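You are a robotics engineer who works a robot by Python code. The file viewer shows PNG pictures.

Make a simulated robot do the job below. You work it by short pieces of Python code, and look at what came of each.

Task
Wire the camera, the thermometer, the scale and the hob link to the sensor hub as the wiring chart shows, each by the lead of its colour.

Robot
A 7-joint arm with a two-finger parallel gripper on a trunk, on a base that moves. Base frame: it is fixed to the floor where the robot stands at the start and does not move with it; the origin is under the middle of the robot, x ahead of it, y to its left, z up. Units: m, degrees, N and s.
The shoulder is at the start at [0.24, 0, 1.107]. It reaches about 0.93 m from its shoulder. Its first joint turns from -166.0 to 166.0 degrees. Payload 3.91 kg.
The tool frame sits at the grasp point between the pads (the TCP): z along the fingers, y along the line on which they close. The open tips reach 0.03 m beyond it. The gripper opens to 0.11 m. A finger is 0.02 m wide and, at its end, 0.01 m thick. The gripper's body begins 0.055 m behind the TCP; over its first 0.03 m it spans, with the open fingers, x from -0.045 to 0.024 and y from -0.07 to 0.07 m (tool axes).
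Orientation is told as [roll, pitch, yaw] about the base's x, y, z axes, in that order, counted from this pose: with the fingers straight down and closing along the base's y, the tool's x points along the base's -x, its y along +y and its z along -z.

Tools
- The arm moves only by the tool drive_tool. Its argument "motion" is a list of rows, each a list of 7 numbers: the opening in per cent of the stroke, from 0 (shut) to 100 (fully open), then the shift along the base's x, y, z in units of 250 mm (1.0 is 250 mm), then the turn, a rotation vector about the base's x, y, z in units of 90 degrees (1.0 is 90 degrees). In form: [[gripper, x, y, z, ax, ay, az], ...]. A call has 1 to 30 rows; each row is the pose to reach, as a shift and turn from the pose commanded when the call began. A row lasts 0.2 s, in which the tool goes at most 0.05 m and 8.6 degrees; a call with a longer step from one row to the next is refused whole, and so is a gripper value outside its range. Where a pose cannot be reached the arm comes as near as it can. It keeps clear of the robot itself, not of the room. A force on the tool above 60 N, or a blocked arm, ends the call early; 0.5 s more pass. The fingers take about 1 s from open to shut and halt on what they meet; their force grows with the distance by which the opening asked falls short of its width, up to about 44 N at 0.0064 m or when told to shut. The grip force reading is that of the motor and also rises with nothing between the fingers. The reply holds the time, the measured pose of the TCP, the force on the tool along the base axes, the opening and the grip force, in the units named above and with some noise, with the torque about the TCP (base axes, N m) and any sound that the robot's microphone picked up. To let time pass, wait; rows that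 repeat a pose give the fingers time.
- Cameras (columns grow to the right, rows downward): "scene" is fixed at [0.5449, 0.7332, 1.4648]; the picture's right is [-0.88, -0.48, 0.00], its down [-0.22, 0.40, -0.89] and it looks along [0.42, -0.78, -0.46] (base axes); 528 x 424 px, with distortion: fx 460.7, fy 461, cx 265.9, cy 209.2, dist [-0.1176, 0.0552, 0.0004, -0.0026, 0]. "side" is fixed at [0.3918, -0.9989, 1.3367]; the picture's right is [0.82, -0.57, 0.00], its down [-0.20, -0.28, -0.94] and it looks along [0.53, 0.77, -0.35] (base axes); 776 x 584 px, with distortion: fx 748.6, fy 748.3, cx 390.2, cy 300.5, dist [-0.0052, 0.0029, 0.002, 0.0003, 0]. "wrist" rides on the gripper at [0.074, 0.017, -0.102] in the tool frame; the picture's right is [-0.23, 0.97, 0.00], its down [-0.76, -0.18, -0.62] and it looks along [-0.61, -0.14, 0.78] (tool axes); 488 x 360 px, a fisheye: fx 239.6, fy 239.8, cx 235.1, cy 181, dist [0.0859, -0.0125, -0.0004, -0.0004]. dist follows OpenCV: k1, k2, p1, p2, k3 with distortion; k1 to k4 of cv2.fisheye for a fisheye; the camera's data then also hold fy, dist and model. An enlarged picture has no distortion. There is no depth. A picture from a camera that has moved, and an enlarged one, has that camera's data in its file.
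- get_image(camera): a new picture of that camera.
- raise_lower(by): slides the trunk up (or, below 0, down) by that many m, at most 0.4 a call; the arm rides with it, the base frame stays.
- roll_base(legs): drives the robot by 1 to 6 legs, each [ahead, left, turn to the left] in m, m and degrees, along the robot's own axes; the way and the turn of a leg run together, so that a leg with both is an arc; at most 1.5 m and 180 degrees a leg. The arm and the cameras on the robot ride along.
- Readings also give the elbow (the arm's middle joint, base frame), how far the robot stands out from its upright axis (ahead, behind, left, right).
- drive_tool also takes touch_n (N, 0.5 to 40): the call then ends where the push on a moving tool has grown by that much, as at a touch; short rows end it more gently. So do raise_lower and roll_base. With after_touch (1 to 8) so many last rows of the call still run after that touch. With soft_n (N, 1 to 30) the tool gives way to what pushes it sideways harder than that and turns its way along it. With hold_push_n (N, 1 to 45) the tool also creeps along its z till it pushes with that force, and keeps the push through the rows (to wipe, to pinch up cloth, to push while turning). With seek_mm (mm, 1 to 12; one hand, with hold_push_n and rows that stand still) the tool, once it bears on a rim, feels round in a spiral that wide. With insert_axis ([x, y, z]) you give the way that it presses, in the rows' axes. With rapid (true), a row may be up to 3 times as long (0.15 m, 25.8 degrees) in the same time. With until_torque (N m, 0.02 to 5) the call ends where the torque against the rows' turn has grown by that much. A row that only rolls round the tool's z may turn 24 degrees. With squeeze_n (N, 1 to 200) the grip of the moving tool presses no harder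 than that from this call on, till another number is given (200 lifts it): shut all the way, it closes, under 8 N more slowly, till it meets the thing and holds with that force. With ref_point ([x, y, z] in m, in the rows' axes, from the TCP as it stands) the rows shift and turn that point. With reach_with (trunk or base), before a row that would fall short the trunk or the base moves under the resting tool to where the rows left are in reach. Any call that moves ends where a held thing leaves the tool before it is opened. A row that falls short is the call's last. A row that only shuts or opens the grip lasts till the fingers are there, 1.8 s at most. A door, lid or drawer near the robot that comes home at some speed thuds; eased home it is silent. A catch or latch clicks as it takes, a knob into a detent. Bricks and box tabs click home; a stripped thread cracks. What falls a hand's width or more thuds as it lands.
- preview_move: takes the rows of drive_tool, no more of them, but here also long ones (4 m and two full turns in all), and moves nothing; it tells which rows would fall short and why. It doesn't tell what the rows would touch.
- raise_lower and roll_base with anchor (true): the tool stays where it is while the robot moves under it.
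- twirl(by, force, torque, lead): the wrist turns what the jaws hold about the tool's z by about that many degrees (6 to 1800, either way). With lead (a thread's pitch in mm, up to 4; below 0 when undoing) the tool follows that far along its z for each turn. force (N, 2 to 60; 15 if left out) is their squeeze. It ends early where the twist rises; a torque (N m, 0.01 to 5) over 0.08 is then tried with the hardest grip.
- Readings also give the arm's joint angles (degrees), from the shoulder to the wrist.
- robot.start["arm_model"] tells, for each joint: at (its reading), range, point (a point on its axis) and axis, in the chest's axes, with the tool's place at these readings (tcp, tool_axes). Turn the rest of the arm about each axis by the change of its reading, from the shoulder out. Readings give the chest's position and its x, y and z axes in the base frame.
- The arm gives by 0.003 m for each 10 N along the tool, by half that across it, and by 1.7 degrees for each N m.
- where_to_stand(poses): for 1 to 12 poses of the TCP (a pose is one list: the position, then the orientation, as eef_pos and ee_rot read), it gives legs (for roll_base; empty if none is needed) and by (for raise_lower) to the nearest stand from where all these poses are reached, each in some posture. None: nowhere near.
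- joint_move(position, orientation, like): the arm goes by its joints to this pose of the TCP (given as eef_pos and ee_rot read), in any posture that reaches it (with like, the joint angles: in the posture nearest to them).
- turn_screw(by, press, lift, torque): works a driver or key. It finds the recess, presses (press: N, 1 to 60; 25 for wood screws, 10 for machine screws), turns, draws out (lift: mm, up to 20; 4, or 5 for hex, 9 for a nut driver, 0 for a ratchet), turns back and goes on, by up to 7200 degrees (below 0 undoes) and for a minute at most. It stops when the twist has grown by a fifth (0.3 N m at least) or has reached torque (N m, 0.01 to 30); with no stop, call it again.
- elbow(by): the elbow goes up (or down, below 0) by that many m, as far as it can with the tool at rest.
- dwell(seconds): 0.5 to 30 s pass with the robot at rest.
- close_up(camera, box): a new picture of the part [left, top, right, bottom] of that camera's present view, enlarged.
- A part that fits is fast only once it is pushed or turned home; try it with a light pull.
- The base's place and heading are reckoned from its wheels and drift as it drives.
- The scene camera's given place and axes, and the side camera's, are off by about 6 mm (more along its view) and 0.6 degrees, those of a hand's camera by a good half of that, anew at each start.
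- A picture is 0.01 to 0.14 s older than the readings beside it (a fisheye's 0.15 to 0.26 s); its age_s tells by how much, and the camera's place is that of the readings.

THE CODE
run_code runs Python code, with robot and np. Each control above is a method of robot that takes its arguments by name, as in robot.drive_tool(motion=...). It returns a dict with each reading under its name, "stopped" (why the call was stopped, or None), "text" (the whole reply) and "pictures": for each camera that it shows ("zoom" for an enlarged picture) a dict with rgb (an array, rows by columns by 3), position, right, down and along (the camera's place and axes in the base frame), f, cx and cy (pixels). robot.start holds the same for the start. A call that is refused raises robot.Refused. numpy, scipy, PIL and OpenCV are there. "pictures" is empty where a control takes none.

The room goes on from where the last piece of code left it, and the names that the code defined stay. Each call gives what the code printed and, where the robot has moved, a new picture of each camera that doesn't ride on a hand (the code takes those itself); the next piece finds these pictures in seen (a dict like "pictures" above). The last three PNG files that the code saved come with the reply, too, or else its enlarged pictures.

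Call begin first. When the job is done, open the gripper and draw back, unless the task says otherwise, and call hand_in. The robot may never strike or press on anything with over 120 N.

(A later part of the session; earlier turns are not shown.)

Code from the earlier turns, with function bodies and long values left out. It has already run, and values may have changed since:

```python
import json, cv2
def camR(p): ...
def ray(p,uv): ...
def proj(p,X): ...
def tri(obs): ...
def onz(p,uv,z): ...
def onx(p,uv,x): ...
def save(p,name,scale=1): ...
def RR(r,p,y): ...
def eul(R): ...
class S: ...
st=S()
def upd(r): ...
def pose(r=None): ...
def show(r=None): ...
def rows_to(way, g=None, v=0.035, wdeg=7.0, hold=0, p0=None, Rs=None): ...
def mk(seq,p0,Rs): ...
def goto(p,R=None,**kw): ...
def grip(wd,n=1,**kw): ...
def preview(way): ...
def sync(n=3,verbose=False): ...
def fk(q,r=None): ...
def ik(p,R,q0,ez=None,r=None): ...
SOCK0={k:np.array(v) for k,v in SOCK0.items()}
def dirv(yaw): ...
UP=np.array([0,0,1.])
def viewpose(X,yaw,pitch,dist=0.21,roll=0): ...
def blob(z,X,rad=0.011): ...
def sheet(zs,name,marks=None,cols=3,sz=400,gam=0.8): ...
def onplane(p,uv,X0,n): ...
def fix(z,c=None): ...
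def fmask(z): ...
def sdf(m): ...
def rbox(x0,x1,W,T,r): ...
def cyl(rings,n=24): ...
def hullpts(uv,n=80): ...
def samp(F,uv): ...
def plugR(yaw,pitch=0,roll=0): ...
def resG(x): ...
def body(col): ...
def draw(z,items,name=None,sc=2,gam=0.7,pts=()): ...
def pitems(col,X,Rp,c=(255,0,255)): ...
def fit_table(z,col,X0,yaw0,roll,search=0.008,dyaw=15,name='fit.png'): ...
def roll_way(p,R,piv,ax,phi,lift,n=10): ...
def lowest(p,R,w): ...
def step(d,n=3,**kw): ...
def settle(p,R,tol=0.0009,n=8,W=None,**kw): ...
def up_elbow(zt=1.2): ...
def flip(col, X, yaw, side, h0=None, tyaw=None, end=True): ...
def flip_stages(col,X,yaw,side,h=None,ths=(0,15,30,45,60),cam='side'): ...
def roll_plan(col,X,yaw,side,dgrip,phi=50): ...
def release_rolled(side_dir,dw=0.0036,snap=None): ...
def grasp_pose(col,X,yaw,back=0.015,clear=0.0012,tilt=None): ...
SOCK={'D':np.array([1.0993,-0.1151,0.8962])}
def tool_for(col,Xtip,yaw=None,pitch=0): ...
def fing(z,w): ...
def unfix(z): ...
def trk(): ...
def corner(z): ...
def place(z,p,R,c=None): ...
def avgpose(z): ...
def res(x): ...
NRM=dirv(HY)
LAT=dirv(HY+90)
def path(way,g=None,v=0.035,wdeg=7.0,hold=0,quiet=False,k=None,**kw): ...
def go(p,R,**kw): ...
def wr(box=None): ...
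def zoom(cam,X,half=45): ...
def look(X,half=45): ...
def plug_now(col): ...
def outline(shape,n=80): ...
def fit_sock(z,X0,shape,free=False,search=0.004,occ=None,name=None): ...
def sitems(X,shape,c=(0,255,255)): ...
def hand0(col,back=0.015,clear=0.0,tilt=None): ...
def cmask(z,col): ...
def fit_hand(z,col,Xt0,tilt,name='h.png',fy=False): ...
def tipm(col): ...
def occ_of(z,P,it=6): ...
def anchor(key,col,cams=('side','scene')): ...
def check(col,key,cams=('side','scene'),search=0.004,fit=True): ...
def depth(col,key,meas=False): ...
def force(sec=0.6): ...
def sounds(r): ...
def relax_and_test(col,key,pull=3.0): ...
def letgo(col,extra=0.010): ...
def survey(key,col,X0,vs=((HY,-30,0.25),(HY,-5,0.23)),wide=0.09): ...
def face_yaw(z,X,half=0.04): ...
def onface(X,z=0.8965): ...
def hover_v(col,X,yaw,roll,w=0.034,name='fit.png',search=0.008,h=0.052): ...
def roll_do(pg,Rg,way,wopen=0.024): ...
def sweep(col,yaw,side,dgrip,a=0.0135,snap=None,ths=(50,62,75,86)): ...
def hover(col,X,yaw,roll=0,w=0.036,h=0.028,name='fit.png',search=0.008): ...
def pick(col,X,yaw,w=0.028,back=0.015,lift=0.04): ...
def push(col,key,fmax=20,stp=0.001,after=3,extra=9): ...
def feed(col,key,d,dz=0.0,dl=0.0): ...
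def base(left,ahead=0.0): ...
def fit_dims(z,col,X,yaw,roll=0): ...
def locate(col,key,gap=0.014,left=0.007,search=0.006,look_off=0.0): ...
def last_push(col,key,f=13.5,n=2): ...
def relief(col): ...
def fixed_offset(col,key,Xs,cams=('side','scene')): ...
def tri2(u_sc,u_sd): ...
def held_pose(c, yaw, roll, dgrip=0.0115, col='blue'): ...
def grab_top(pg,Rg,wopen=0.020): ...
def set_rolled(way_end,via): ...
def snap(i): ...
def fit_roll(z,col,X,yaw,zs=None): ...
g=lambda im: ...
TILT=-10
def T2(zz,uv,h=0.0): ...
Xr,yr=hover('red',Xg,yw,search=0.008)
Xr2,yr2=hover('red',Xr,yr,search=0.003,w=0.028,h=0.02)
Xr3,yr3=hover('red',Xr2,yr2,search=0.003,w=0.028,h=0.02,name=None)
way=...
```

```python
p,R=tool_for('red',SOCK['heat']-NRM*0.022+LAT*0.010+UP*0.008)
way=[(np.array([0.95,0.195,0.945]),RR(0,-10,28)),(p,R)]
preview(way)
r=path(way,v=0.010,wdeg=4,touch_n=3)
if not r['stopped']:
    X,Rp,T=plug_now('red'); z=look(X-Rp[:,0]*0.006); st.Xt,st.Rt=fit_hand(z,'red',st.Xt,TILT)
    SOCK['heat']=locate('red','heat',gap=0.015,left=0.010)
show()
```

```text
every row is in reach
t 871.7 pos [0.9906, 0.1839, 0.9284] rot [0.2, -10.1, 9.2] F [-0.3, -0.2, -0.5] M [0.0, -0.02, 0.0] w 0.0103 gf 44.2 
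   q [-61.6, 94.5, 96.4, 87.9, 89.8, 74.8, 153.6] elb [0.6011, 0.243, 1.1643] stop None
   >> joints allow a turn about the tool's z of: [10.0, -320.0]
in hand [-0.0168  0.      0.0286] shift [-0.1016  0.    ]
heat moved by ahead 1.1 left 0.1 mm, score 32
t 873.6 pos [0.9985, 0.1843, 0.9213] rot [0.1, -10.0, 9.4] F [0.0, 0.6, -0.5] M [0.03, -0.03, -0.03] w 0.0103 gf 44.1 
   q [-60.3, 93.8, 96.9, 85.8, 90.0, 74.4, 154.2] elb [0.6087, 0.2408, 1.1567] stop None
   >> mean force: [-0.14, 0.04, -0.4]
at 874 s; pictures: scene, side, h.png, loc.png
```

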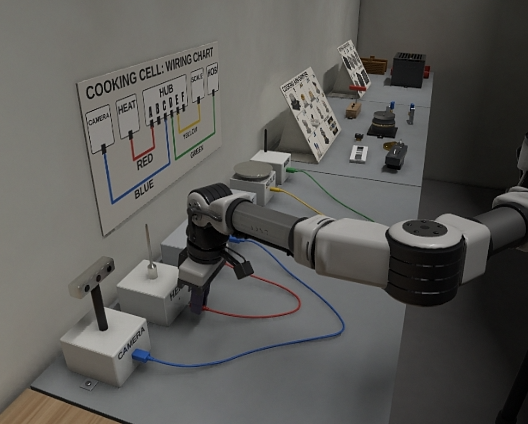

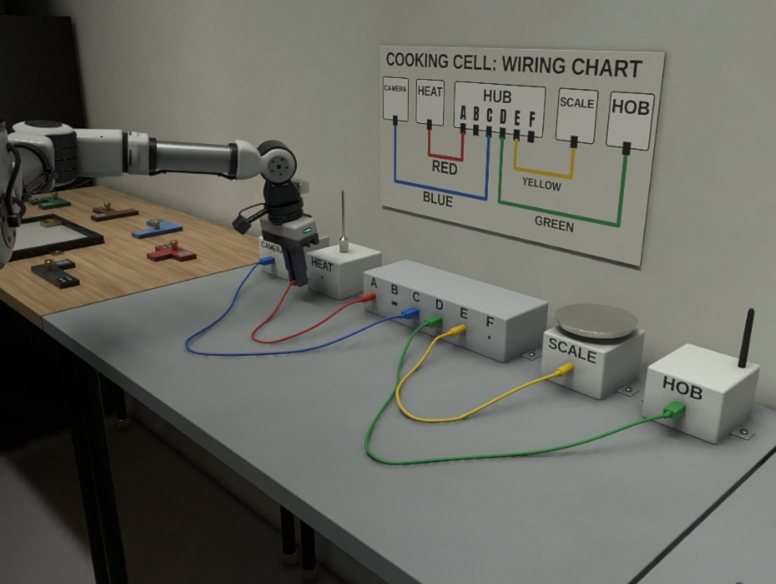

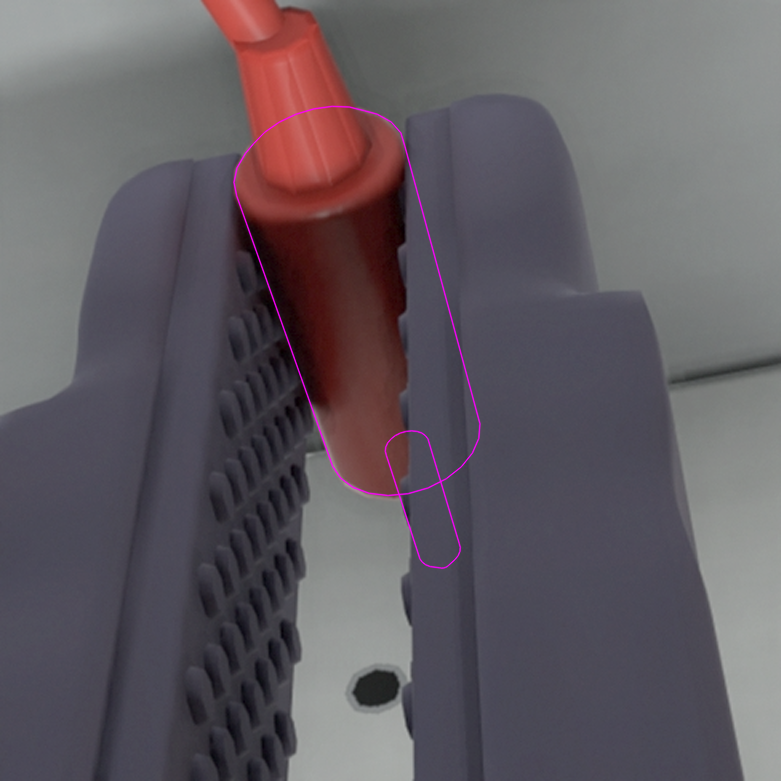

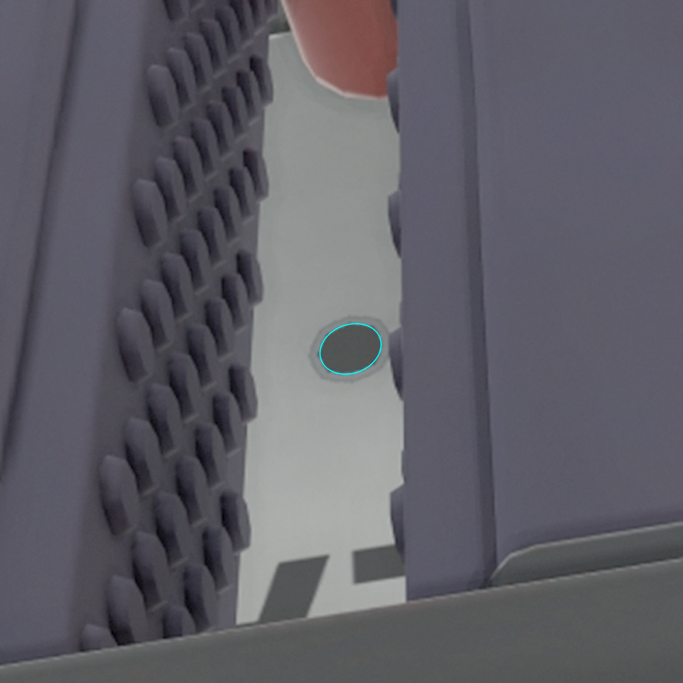

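```python
p,R=tool_for('red',SOCK['heat']-NRM*0.005); go(p,R,v=0.004,touch_n=3)
Xs,d=check('red','heat',fit=False)
```

```text
socket - tip: ahead 5.0 left -0.00 up 0.11 mm (score 0)
at 876 s; pictures: scene, side, chk.png, chk2.png
```

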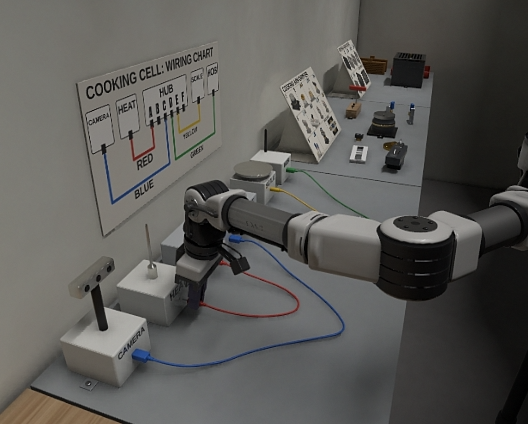

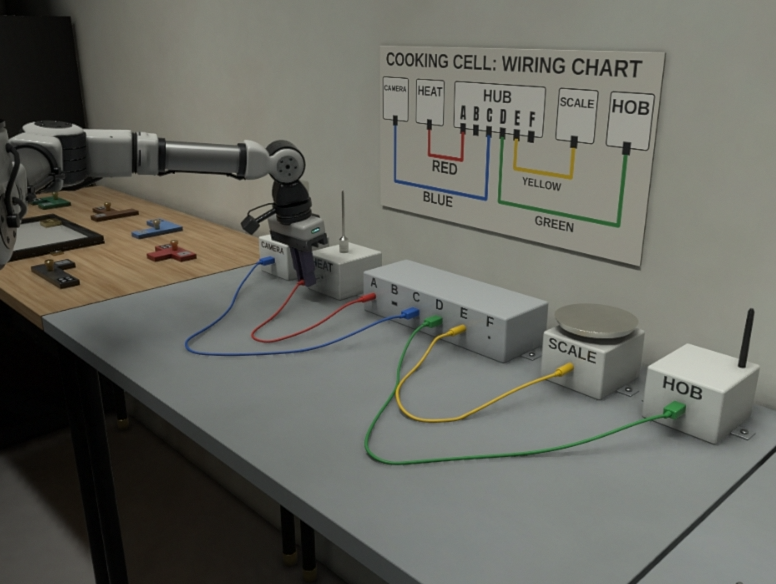

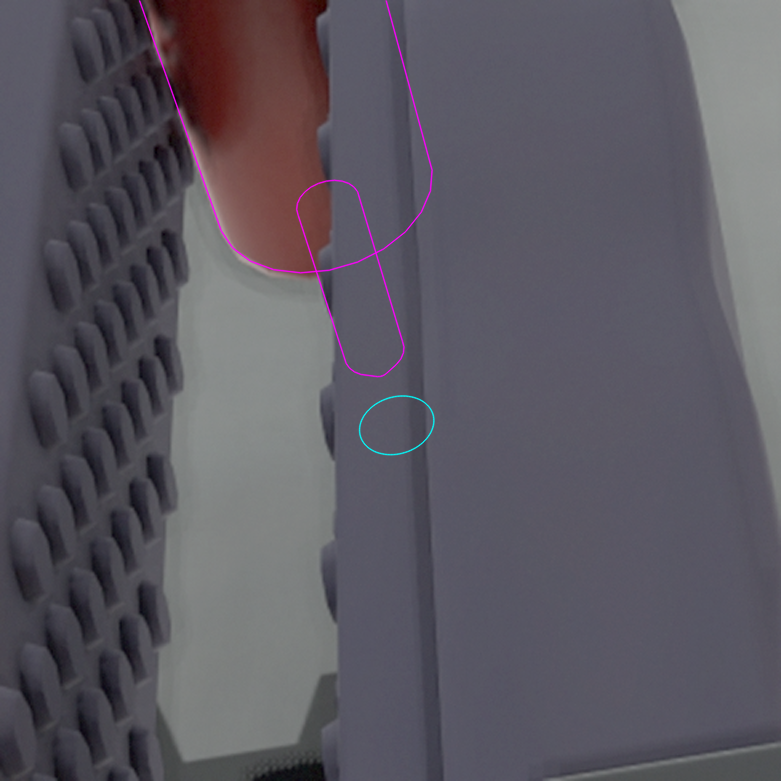

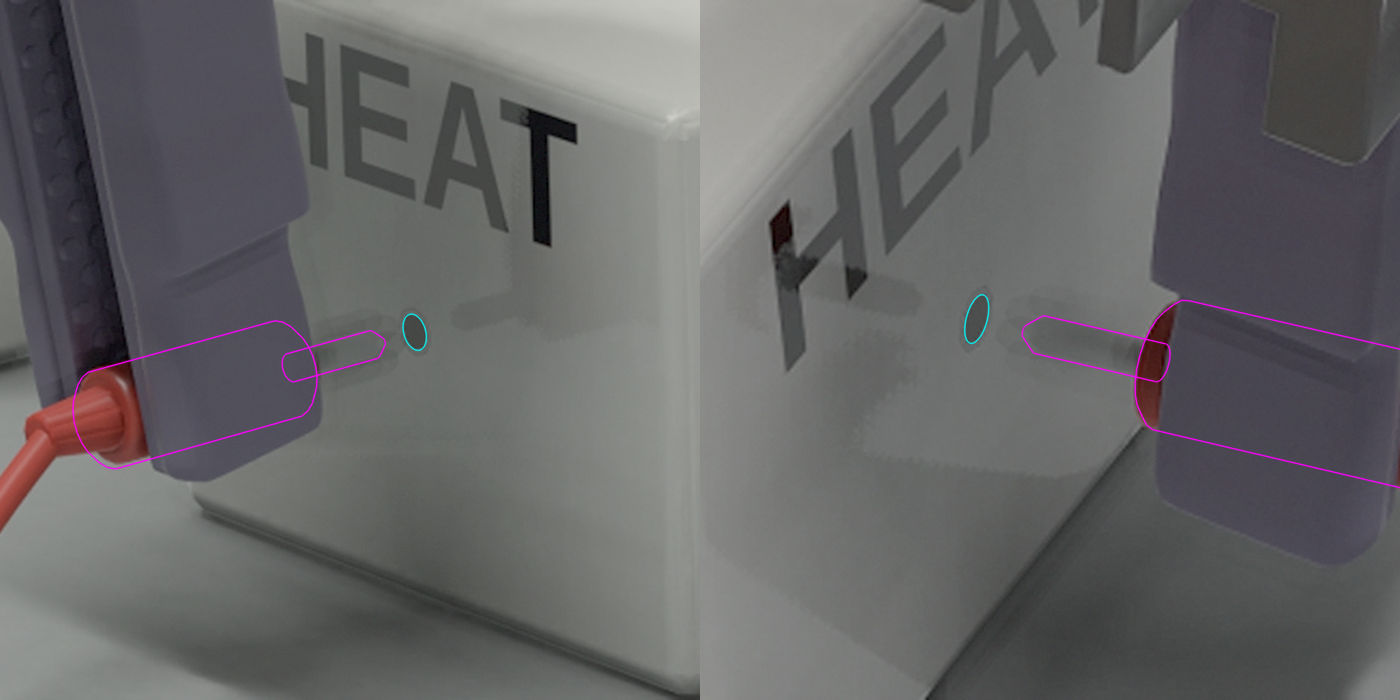

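```python
dp=feed('red','heat',d,dz=-0.0001,dl=-0.0005)
if dp>3.5:
    ok=push('red','heat'); print(ok)
a=zoom('side',SOCK0['heat']-NRM*0.008,22)['rgb']; b=zoom('scene',SOCK0['heat']-NRM*0.008,18)['rgb']
save(g(a),'a.png'); save(g(b),'b.png')
```

```text
fed to 6.7 6.7 [ 2.5  0.6 -0.4] ["stopped in row 12: the force on the tool changed by as much as was asked; the commanded pose now lies on the row's line, as far along as the tool got"]
depth 7.7 6.5 F [-2.6 -0.6 -0.4] []
depth 8.7 6.8 F [-3.4  0.2  0.3] []
depth 9.7 7.3 F [-2.8  0.2 -1.8] []
depth 10.7 8.3 F [-4.5  0.1 -1.7] []
depth 11.7 7.8 F [-6.4  0.6 -1.8] []
depth 12.7 10.2 F [-8.1 -0.6 -1.8] []
depth 13.7 10.5 F [-8.6  0.  -1.6] []
depth 14.7 11.7 F [-11.    0.3  -1. ] []
depth 15.7 12.0 F [-11.4   0.6  -1.4] []
depth 16.7 14.8 F [-8.6  0.1 -1.7] []
depth 17.7 14.5 F [-8.8 -1.4 -1.6] ['heard: snap']
depth 18.7 14.7 F [-9.  -1.   0.3] []
depth 19.7 14.8 F [-12.2  -1.4   0.8] []
depth 20.7 14.9 F [-15.5  -0.1   0.6] []
True
at 892 s; pictures: scene, side, a.png, b.png
```

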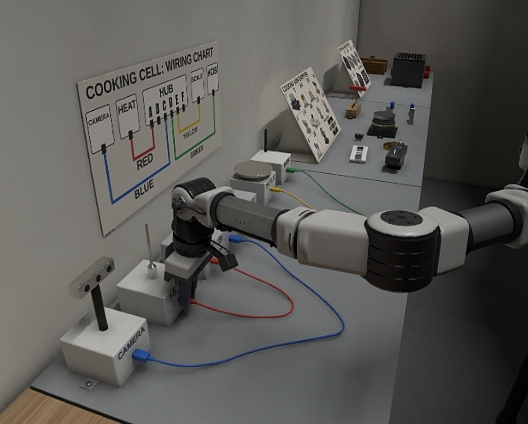

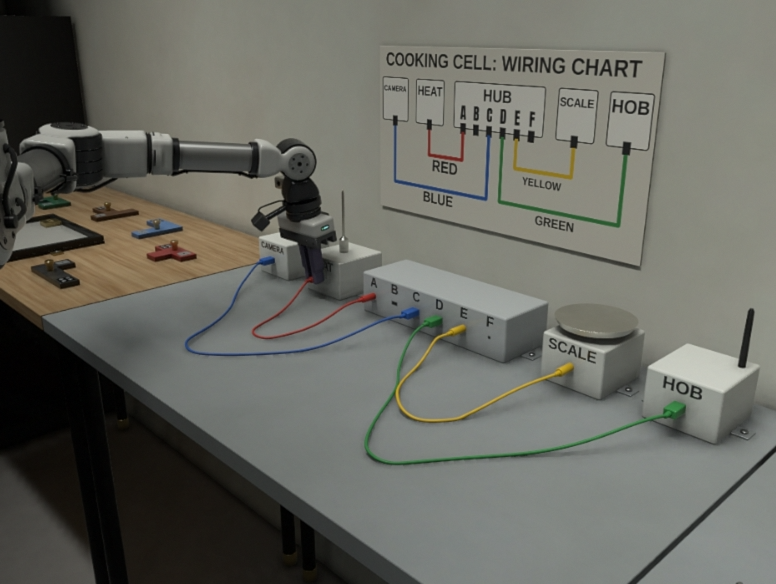

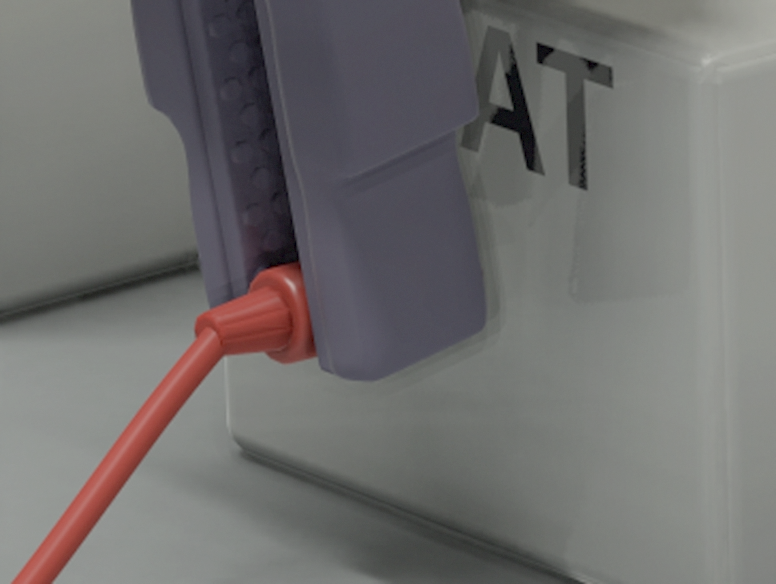

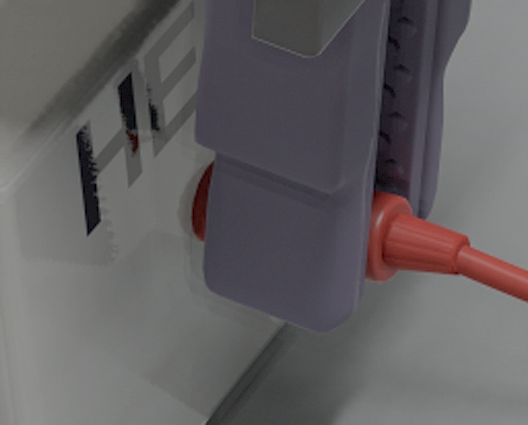

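```python
relax_and_test('red','heat',pull=2.5); letgo('red')
r=path([(st.cp-NRM*0.06+UP*0.04,st.cR)],v=0.02,quiet=True)
r=path([(np.array([0.80,0.02,1.13]),RR(0,-10,30))],g=100,hold=3)
upd(robot.dwell(seconds=3))
def tiles(cam,half):
    ims=[]
    for k in ['cam','heat','A','C','D','E','scale','hob']:
        im=g(zoom(cam,SOCK0[k]-NRM*0.012+UP*0.006,half)['rgb']); ims.append(cv2.resize(im,(440,340),interpolation=cv2.INTER_AREA))
    return np.vstack([np.hstack(ims[:4]),np.hstack(ims[4:])])
save(tiles('side',30),'a.png'); save(tiles('scene',20),'b.png')
save(robot.close_up(camera='side',box=[365,35,685,276])['pictures']['zoom']['rgb'],'c.png')
```

```text
relaxed 14.5 14.5 [ 0.9 -2.1 -0.6]
pull 13.9 14.5 [ 3.9 -1.8 -2. ] []
reseat 14.6 [-5.9 -2.6  0.5] []
ease 14.5 [ 1.1 -2.6  0.1]
open 0.0202 []
None []
t 908.0 pos [0.8001, 0.0197, 1.1284] rot [0.0, -10.1, 30.1] F [-0.9, -0.3, 0.3] M [-0.01, -0.02, -0.03] w 0.11 gf 0.1 
   q [-76.6, 109.8, 65.5, 128.0, 69.3, 93.5, 102.8] elb [0.507, 0.2489, 1.2769] stop None
   >> mean force: [-0.62, -0.09, -0.02]
   >> joints allow a turn about the tool's z of: [70.0, -40.0]
at 911 s; pictures: scene, side, a.png, b.png, c.png
```

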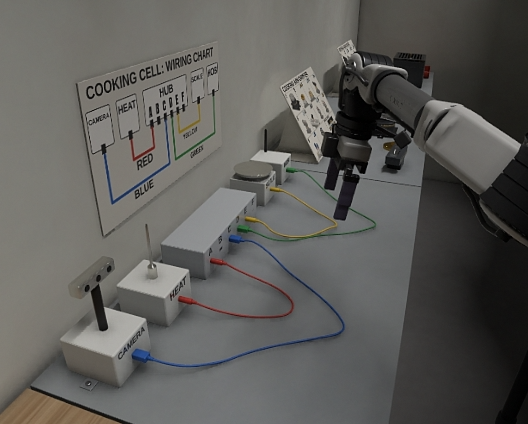

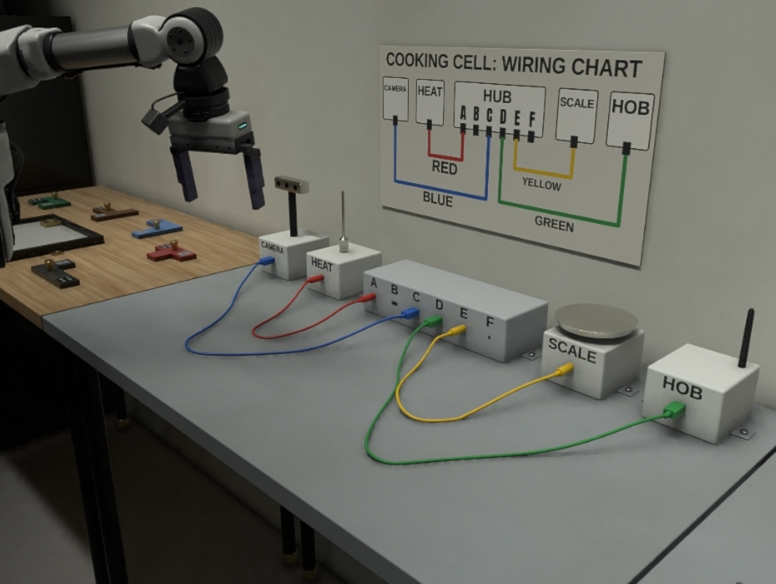

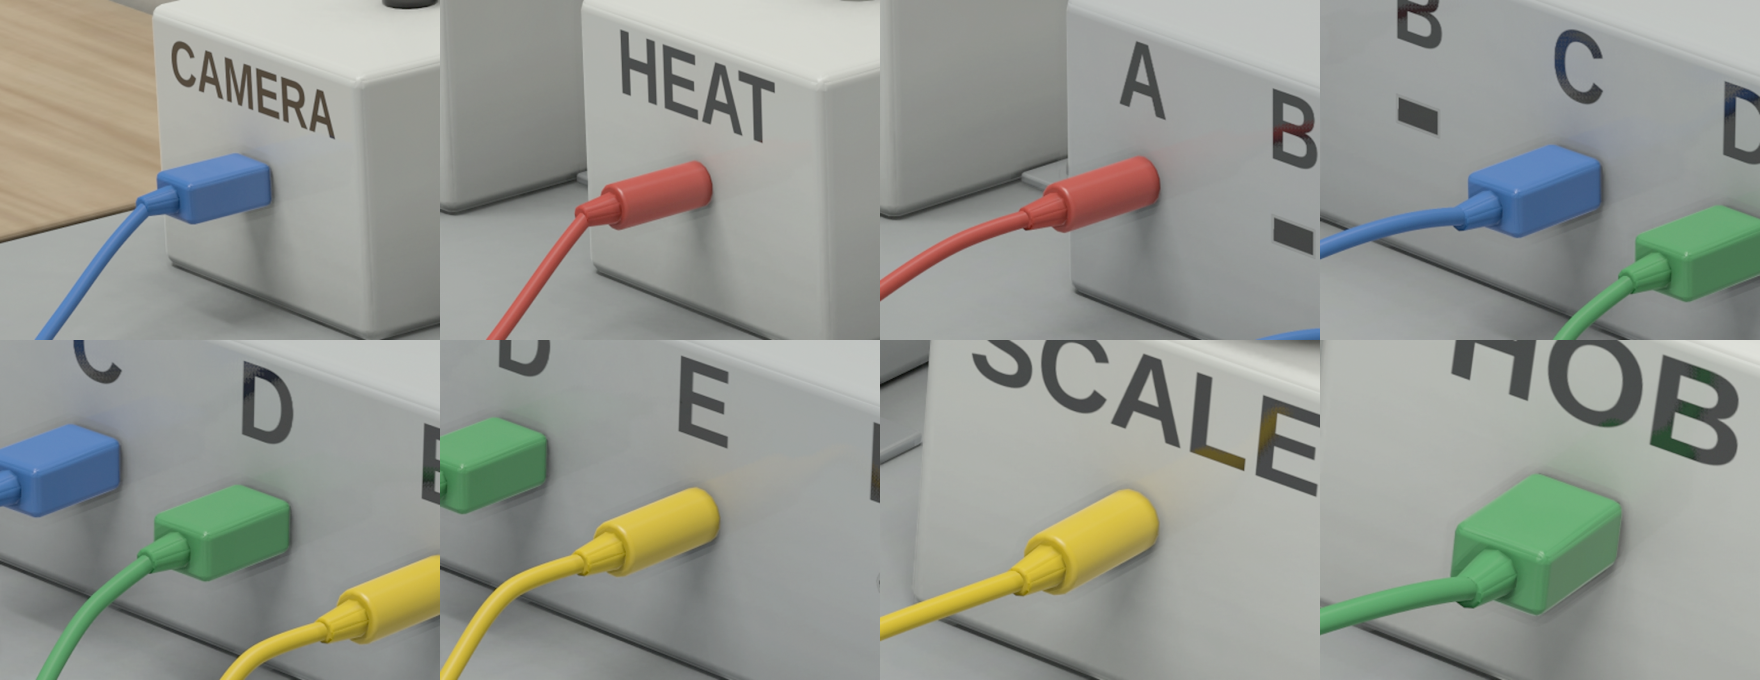

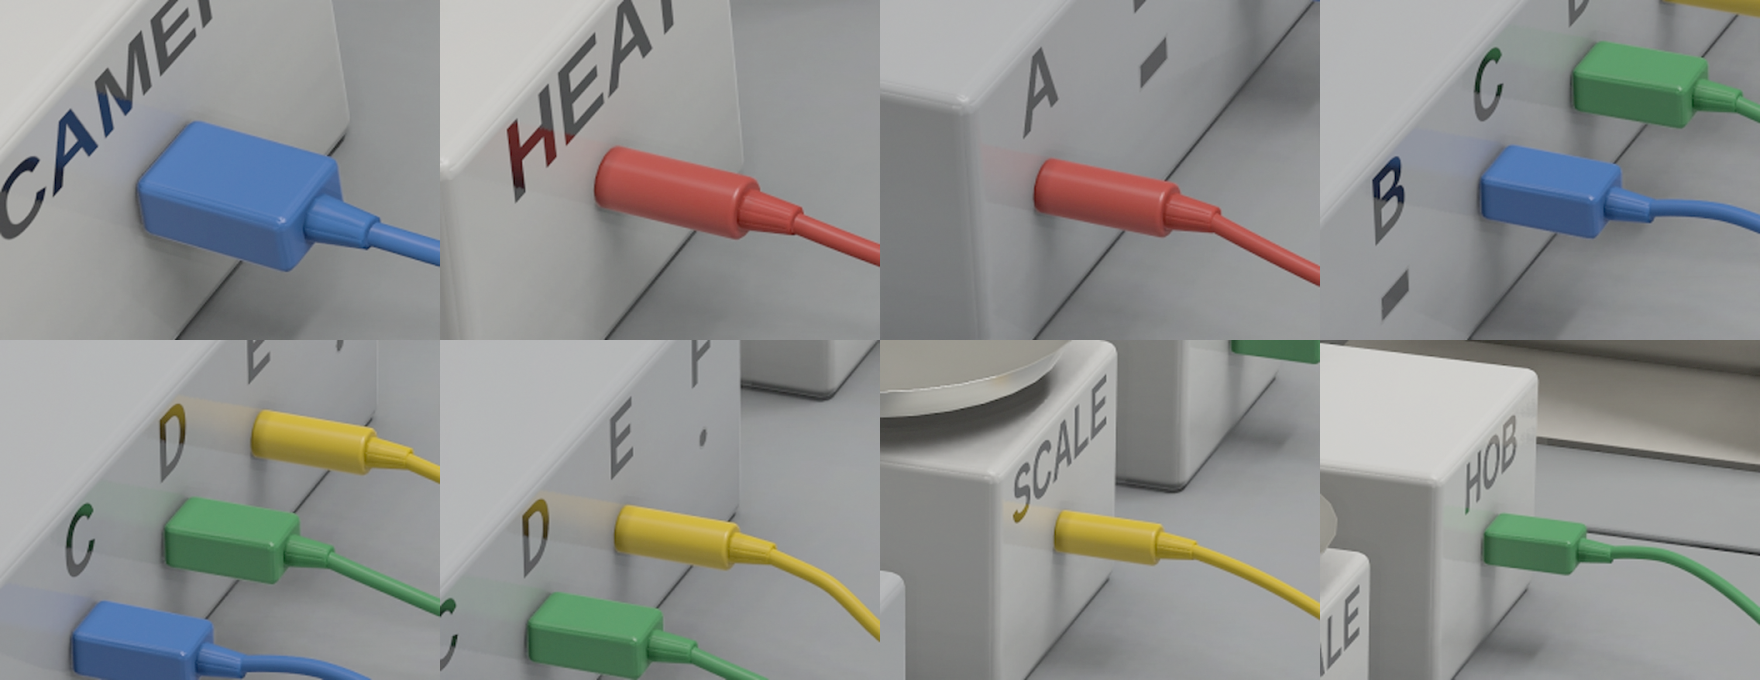

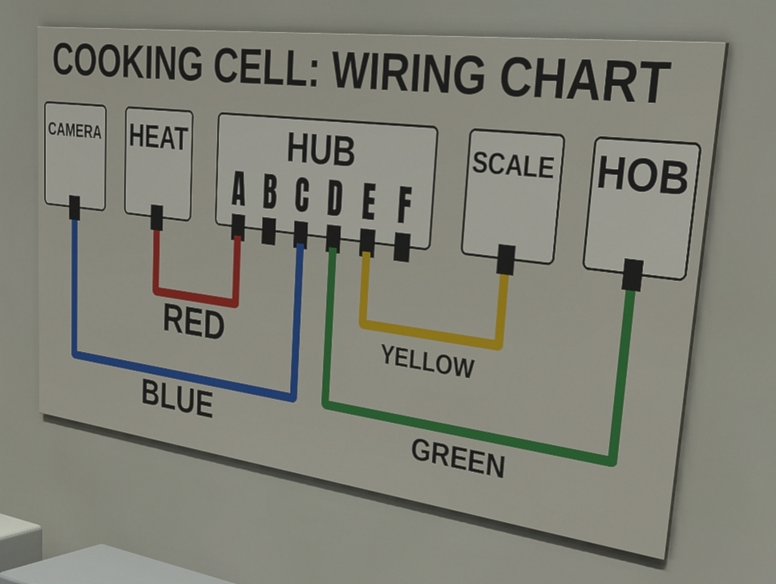

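```python
for c in ('side','scene'):
    a=robot.start['pictures'][c]['rgb']; b=robot.get_image(camera=c)['pictures'][c]['rgb']
    save(np.hstack([a,b]),c+'_cmp.png')
```

```text
at 911 s; pictures: side_cmp.png, scene_cmp.png
```

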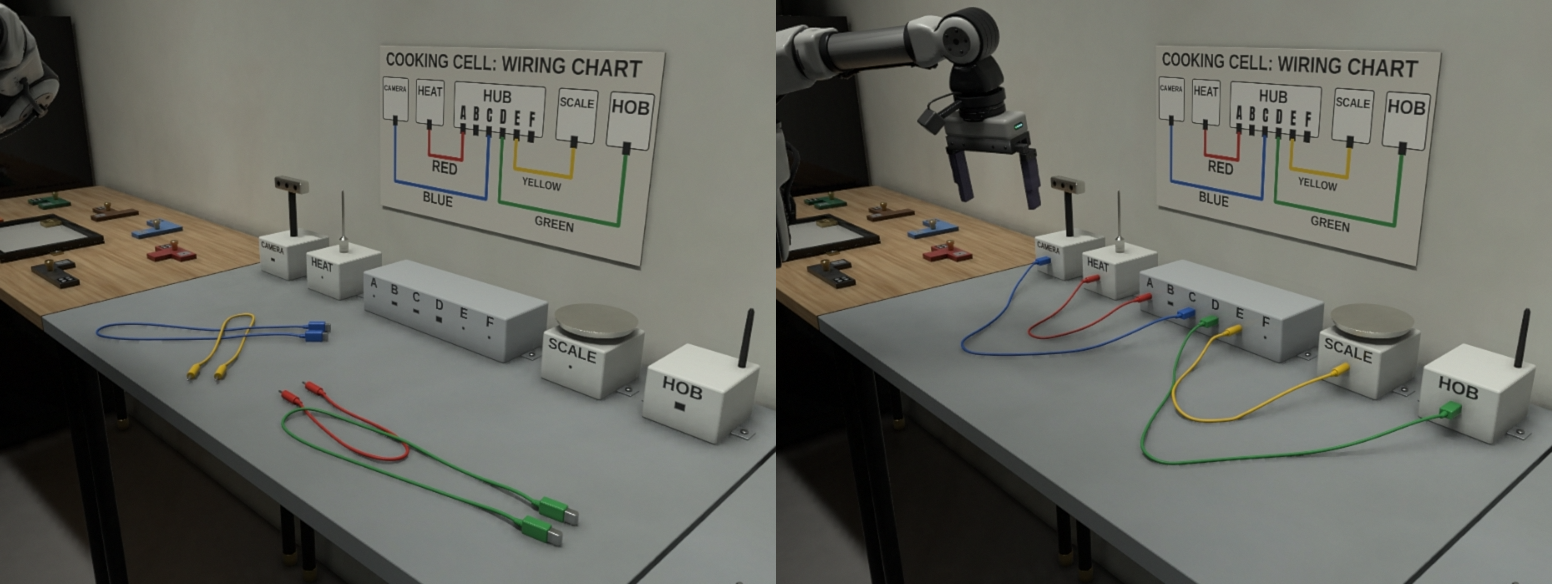

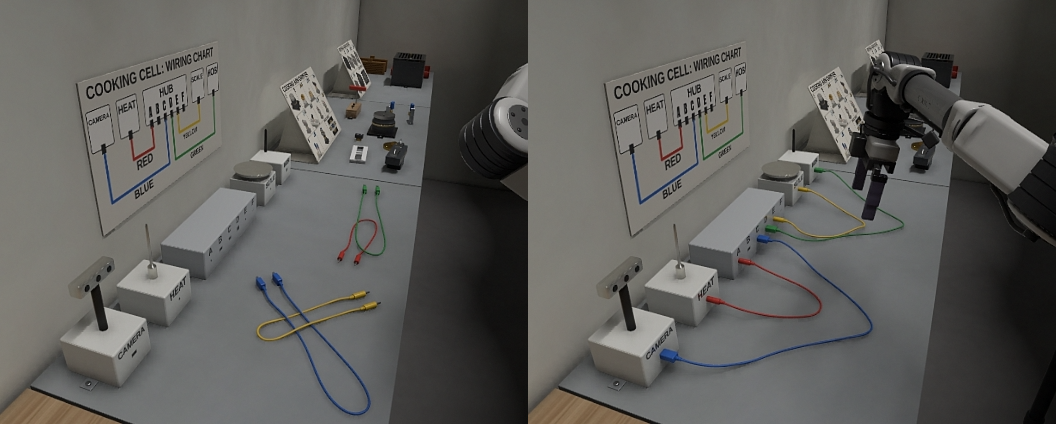

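Request:
hand_in()

```text
Handed in.
```

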